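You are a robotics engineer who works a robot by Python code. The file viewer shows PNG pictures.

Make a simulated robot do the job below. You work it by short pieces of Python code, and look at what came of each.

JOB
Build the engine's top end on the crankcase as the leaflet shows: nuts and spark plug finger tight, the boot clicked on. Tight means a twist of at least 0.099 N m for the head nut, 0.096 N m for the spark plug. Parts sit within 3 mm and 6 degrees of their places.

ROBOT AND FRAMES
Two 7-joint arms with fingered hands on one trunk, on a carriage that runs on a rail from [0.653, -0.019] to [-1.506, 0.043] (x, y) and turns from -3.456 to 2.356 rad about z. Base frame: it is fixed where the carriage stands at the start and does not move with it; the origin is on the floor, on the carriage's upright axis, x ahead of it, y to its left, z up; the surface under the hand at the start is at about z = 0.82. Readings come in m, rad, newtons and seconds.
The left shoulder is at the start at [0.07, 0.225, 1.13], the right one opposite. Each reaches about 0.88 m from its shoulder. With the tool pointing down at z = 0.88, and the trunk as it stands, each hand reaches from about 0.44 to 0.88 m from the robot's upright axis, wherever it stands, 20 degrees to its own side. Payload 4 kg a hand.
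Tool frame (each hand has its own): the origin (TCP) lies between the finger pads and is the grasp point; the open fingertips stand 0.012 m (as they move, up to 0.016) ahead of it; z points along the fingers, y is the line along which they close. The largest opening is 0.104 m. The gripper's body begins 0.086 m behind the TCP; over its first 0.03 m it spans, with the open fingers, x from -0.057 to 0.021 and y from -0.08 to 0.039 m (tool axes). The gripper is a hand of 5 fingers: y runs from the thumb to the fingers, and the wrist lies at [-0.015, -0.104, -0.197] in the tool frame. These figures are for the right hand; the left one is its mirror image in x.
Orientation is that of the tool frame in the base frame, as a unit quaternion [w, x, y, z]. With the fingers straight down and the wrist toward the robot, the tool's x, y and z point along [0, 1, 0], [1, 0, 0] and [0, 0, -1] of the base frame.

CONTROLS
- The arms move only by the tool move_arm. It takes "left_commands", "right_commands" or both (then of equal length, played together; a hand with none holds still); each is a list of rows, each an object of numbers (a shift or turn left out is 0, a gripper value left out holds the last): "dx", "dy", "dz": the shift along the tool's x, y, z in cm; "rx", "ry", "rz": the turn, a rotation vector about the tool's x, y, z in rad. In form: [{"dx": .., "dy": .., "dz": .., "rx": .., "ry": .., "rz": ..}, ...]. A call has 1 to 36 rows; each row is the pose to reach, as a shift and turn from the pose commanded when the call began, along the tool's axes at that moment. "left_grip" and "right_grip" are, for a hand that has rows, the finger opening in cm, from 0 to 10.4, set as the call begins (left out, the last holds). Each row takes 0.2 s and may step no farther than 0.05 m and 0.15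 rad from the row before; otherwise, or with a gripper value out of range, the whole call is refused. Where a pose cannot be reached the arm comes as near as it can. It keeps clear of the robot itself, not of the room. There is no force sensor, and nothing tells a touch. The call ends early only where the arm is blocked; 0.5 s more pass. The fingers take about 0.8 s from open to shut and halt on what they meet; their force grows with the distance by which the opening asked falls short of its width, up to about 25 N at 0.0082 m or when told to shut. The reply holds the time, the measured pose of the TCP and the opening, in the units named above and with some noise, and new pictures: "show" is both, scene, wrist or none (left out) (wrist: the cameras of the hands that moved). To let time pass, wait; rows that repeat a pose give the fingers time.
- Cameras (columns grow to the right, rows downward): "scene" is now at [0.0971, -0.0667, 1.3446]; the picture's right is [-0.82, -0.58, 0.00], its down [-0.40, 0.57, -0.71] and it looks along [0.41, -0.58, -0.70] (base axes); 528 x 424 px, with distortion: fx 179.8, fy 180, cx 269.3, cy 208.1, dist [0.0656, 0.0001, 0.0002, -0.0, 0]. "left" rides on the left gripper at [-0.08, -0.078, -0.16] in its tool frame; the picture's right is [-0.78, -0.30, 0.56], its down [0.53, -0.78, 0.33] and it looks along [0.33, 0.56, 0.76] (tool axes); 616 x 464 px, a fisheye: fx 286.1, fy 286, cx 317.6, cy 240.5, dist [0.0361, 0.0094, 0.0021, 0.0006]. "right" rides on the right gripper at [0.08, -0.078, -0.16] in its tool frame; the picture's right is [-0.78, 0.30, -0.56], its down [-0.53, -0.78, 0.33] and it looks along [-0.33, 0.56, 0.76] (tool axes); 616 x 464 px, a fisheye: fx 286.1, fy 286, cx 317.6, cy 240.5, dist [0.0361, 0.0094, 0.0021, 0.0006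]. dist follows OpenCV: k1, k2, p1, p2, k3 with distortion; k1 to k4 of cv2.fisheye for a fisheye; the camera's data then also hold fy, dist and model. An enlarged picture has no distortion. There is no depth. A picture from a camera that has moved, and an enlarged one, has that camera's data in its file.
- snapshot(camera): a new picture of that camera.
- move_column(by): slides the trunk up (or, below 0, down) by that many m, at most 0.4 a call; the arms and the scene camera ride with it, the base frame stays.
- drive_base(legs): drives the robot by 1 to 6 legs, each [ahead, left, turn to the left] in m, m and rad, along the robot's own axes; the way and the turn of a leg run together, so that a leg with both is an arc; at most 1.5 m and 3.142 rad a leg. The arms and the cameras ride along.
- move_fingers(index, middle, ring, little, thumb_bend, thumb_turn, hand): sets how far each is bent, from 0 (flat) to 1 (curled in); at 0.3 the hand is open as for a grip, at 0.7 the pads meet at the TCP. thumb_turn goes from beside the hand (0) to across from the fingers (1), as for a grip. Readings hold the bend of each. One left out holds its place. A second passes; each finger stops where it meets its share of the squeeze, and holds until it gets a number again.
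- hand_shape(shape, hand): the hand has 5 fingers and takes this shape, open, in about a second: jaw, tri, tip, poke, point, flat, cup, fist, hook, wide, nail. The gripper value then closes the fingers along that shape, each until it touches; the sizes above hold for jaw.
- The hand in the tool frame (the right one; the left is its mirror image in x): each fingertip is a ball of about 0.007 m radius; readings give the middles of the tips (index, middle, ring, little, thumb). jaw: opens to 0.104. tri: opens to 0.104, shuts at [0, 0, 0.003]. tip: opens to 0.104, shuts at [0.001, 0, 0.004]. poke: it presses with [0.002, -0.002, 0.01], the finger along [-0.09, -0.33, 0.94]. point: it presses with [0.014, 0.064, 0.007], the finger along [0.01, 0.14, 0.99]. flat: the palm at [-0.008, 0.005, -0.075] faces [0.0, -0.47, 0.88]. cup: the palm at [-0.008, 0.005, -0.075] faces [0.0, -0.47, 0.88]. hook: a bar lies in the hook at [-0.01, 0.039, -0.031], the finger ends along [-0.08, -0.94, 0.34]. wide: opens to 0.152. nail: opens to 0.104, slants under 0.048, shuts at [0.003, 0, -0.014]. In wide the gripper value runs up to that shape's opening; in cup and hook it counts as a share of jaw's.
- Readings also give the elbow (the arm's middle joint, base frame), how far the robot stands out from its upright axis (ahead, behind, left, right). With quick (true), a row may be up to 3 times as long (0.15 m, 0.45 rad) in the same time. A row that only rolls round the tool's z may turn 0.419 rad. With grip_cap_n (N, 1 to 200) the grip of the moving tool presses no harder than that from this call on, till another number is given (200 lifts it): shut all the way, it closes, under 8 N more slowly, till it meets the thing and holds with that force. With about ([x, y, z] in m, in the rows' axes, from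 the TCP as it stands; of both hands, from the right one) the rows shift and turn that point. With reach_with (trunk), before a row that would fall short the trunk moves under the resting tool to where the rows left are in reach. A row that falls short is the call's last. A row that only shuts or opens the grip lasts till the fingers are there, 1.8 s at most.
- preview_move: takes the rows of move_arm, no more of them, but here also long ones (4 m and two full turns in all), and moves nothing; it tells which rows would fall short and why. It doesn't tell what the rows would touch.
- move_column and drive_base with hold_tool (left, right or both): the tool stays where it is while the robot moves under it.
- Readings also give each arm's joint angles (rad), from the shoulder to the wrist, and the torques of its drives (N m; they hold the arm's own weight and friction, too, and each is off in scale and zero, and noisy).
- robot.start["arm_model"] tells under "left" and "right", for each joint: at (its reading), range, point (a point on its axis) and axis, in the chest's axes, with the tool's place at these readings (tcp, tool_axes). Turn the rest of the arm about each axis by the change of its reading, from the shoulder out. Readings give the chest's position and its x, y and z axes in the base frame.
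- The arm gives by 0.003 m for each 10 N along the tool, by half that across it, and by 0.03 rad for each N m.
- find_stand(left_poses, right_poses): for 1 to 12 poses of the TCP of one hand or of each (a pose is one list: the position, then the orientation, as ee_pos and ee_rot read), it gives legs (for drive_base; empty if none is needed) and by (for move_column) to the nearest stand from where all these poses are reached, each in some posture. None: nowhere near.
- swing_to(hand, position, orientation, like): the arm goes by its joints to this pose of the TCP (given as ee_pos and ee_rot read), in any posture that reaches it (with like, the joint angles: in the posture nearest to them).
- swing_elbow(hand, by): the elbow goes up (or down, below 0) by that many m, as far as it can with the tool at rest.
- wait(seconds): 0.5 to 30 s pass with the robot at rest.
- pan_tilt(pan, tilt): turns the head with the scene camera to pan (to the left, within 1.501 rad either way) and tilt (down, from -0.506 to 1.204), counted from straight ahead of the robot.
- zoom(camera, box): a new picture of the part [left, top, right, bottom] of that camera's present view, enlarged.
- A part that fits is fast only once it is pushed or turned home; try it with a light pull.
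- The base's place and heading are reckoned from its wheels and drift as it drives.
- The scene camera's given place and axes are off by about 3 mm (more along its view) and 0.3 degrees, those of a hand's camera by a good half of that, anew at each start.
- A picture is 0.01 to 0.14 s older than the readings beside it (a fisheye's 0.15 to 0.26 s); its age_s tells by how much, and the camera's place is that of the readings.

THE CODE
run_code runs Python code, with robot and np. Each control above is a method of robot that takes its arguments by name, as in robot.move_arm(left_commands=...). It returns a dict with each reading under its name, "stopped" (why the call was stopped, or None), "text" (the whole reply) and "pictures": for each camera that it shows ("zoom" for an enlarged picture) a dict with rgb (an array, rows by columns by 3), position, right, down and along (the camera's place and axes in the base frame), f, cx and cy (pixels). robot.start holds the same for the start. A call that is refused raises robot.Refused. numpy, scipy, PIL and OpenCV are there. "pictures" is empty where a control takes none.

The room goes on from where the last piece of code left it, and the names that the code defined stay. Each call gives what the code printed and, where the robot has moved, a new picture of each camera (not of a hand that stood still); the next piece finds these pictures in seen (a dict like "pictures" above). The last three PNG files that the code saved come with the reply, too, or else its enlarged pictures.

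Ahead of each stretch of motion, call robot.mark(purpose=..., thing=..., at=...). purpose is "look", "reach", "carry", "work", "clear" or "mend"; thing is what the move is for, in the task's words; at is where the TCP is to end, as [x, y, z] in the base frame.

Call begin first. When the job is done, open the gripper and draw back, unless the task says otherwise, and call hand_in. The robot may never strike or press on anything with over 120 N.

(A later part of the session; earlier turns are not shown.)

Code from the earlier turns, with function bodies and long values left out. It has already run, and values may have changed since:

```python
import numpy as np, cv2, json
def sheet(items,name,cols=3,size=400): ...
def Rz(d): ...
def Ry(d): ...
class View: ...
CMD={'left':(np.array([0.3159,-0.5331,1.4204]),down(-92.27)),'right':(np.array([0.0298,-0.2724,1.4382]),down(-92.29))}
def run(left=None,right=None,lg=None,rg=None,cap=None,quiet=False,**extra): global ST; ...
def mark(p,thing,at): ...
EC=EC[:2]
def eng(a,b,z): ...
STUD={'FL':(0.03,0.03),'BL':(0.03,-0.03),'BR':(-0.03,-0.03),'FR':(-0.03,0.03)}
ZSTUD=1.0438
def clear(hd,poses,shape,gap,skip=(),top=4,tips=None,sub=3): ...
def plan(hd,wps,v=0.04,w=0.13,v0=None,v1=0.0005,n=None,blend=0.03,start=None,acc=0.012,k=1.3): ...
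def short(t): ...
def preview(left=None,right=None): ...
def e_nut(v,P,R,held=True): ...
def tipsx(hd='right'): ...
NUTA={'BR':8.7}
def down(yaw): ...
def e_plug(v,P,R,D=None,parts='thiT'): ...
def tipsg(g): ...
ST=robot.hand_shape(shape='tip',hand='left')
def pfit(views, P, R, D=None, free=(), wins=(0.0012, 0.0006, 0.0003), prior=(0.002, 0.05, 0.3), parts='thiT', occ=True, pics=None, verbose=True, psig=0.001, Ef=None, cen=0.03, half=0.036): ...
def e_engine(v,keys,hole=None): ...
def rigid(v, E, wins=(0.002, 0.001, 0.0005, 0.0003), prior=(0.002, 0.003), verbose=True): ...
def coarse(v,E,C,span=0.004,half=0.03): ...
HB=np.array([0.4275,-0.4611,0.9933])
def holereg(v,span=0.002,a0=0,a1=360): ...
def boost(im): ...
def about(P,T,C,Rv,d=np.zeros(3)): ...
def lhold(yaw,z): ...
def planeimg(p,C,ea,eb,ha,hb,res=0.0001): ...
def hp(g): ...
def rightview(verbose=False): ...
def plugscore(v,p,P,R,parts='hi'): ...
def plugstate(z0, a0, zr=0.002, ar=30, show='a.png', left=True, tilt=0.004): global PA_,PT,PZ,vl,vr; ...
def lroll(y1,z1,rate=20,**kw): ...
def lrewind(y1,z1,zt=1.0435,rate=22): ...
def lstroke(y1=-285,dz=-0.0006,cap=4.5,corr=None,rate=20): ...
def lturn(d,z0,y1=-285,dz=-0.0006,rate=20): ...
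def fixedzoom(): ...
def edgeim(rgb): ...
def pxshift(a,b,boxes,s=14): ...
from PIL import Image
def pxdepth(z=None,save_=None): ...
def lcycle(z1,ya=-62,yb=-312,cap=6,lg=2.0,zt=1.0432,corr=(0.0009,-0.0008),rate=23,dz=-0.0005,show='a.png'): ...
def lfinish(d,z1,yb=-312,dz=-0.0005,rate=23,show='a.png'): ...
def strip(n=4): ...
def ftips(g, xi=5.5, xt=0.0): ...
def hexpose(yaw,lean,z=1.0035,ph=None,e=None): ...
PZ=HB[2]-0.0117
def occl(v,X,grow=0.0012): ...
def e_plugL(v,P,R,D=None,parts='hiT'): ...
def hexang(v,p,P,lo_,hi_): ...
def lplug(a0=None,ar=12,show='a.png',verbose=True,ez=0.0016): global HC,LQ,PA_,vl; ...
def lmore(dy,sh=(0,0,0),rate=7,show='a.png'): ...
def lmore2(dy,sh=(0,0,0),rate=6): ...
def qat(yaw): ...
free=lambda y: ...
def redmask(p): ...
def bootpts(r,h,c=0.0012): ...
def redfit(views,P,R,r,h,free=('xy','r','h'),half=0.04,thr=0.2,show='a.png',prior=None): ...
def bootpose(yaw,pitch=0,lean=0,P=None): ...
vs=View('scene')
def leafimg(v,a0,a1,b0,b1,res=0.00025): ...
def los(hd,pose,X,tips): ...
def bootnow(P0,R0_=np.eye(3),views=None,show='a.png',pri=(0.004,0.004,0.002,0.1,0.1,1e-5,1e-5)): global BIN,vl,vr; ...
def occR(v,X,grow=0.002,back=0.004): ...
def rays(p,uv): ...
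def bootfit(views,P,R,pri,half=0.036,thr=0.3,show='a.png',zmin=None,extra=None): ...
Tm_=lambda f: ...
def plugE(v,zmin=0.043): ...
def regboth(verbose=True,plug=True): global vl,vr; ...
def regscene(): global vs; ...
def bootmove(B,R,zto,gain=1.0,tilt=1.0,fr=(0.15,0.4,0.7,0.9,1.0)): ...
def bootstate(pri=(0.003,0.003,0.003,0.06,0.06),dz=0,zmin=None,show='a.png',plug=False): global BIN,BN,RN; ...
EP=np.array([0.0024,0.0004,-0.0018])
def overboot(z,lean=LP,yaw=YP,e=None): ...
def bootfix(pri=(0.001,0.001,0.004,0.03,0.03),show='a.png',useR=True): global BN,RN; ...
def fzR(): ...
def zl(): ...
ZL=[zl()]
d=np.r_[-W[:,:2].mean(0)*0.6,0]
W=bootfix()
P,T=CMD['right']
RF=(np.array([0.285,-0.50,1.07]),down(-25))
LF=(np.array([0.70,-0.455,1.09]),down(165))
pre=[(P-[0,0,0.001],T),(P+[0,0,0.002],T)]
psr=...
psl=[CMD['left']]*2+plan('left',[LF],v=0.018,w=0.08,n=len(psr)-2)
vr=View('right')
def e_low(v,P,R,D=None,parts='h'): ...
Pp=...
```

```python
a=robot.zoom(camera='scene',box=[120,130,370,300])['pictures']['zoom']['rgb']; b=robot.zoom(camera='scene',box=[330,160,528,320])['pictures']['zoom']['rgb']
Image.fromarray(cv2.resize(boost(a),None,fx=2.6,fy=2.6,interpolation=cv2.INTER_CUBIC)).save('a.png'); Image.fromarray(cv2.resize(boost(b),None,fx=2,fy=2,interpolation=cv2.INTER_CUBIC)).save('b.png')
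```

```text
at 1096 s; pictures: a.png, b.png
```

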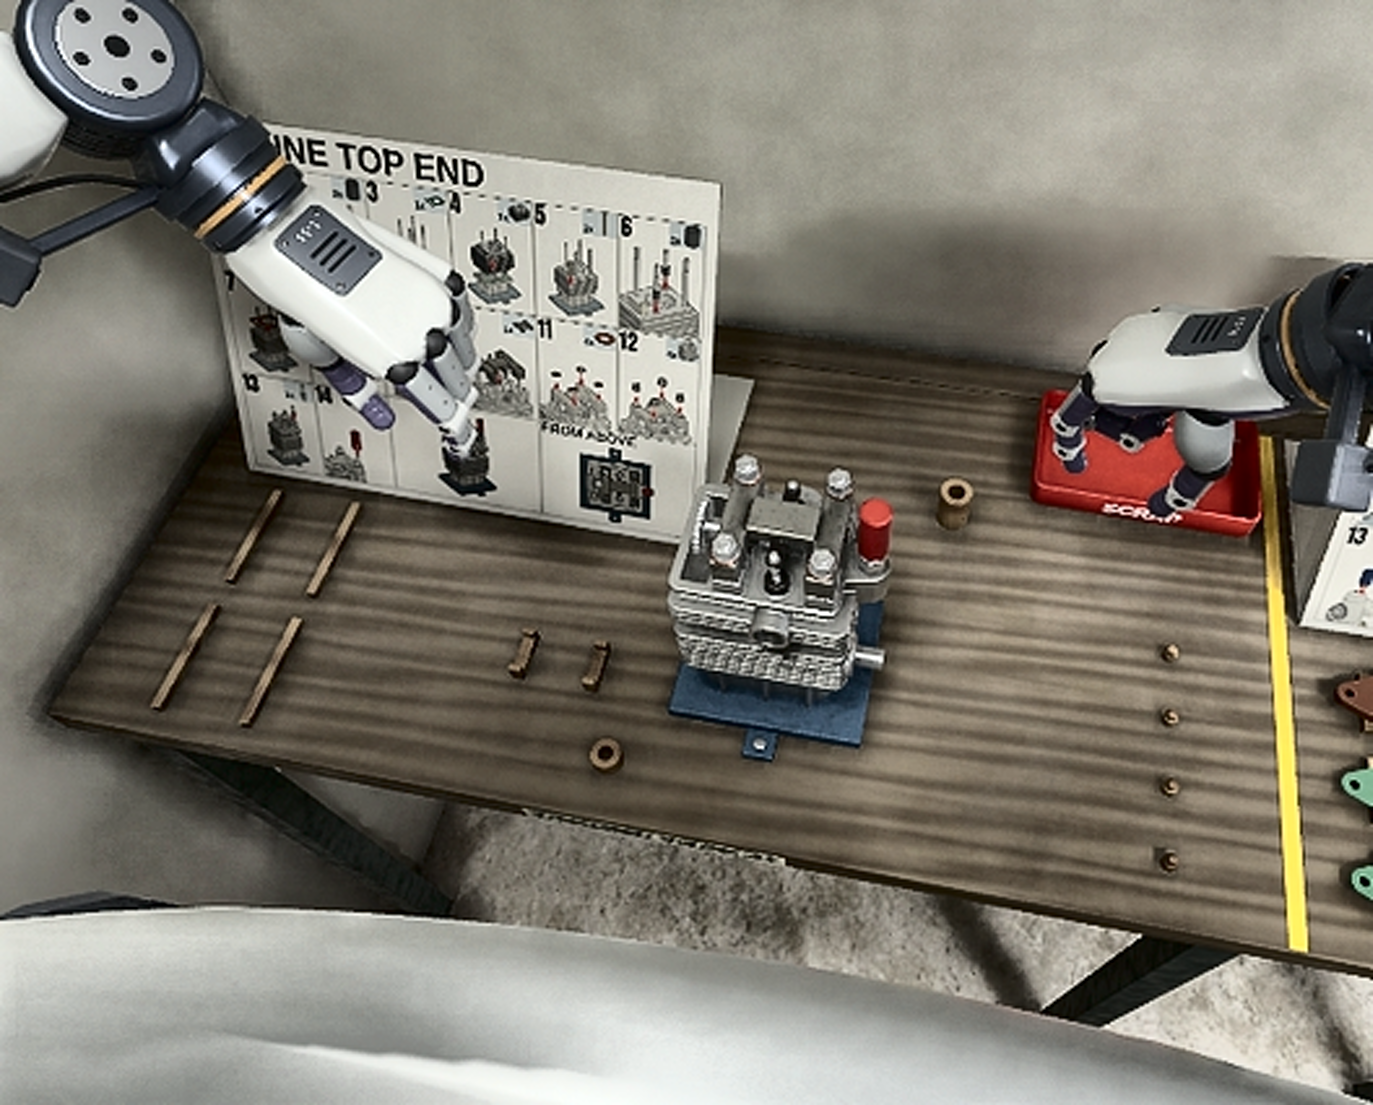

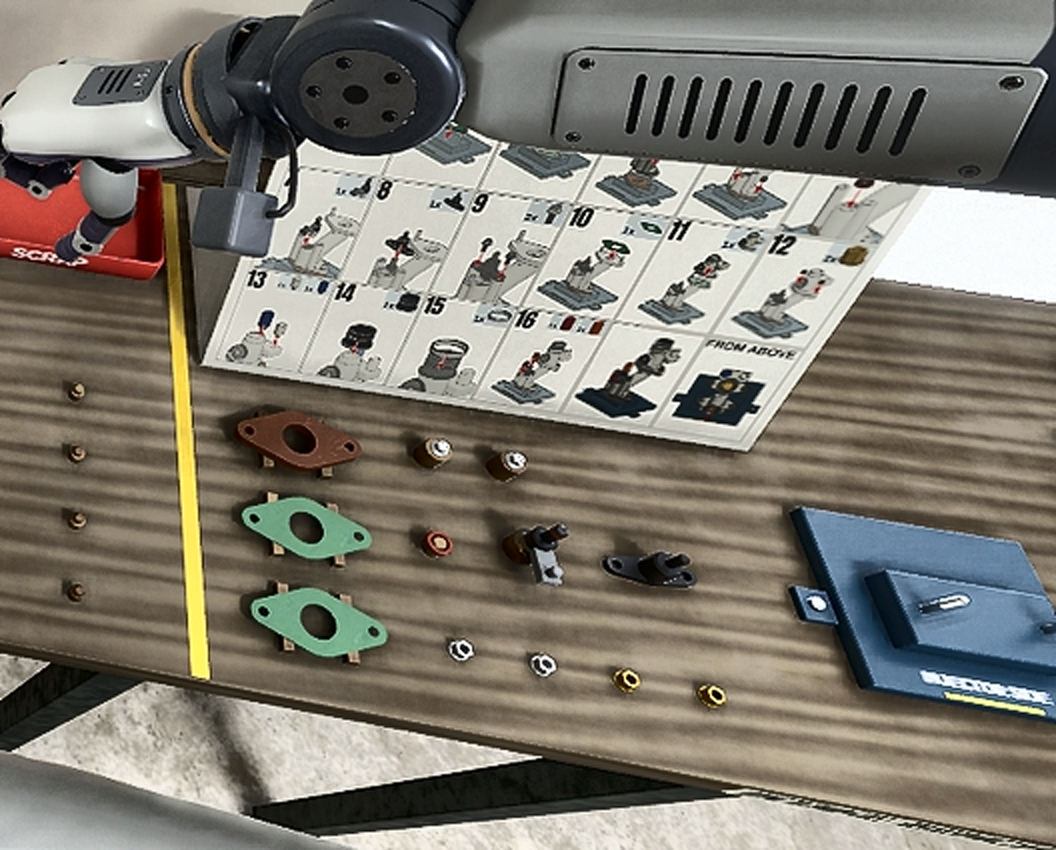

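Request:
hand_in()

```text
Handed in.
```

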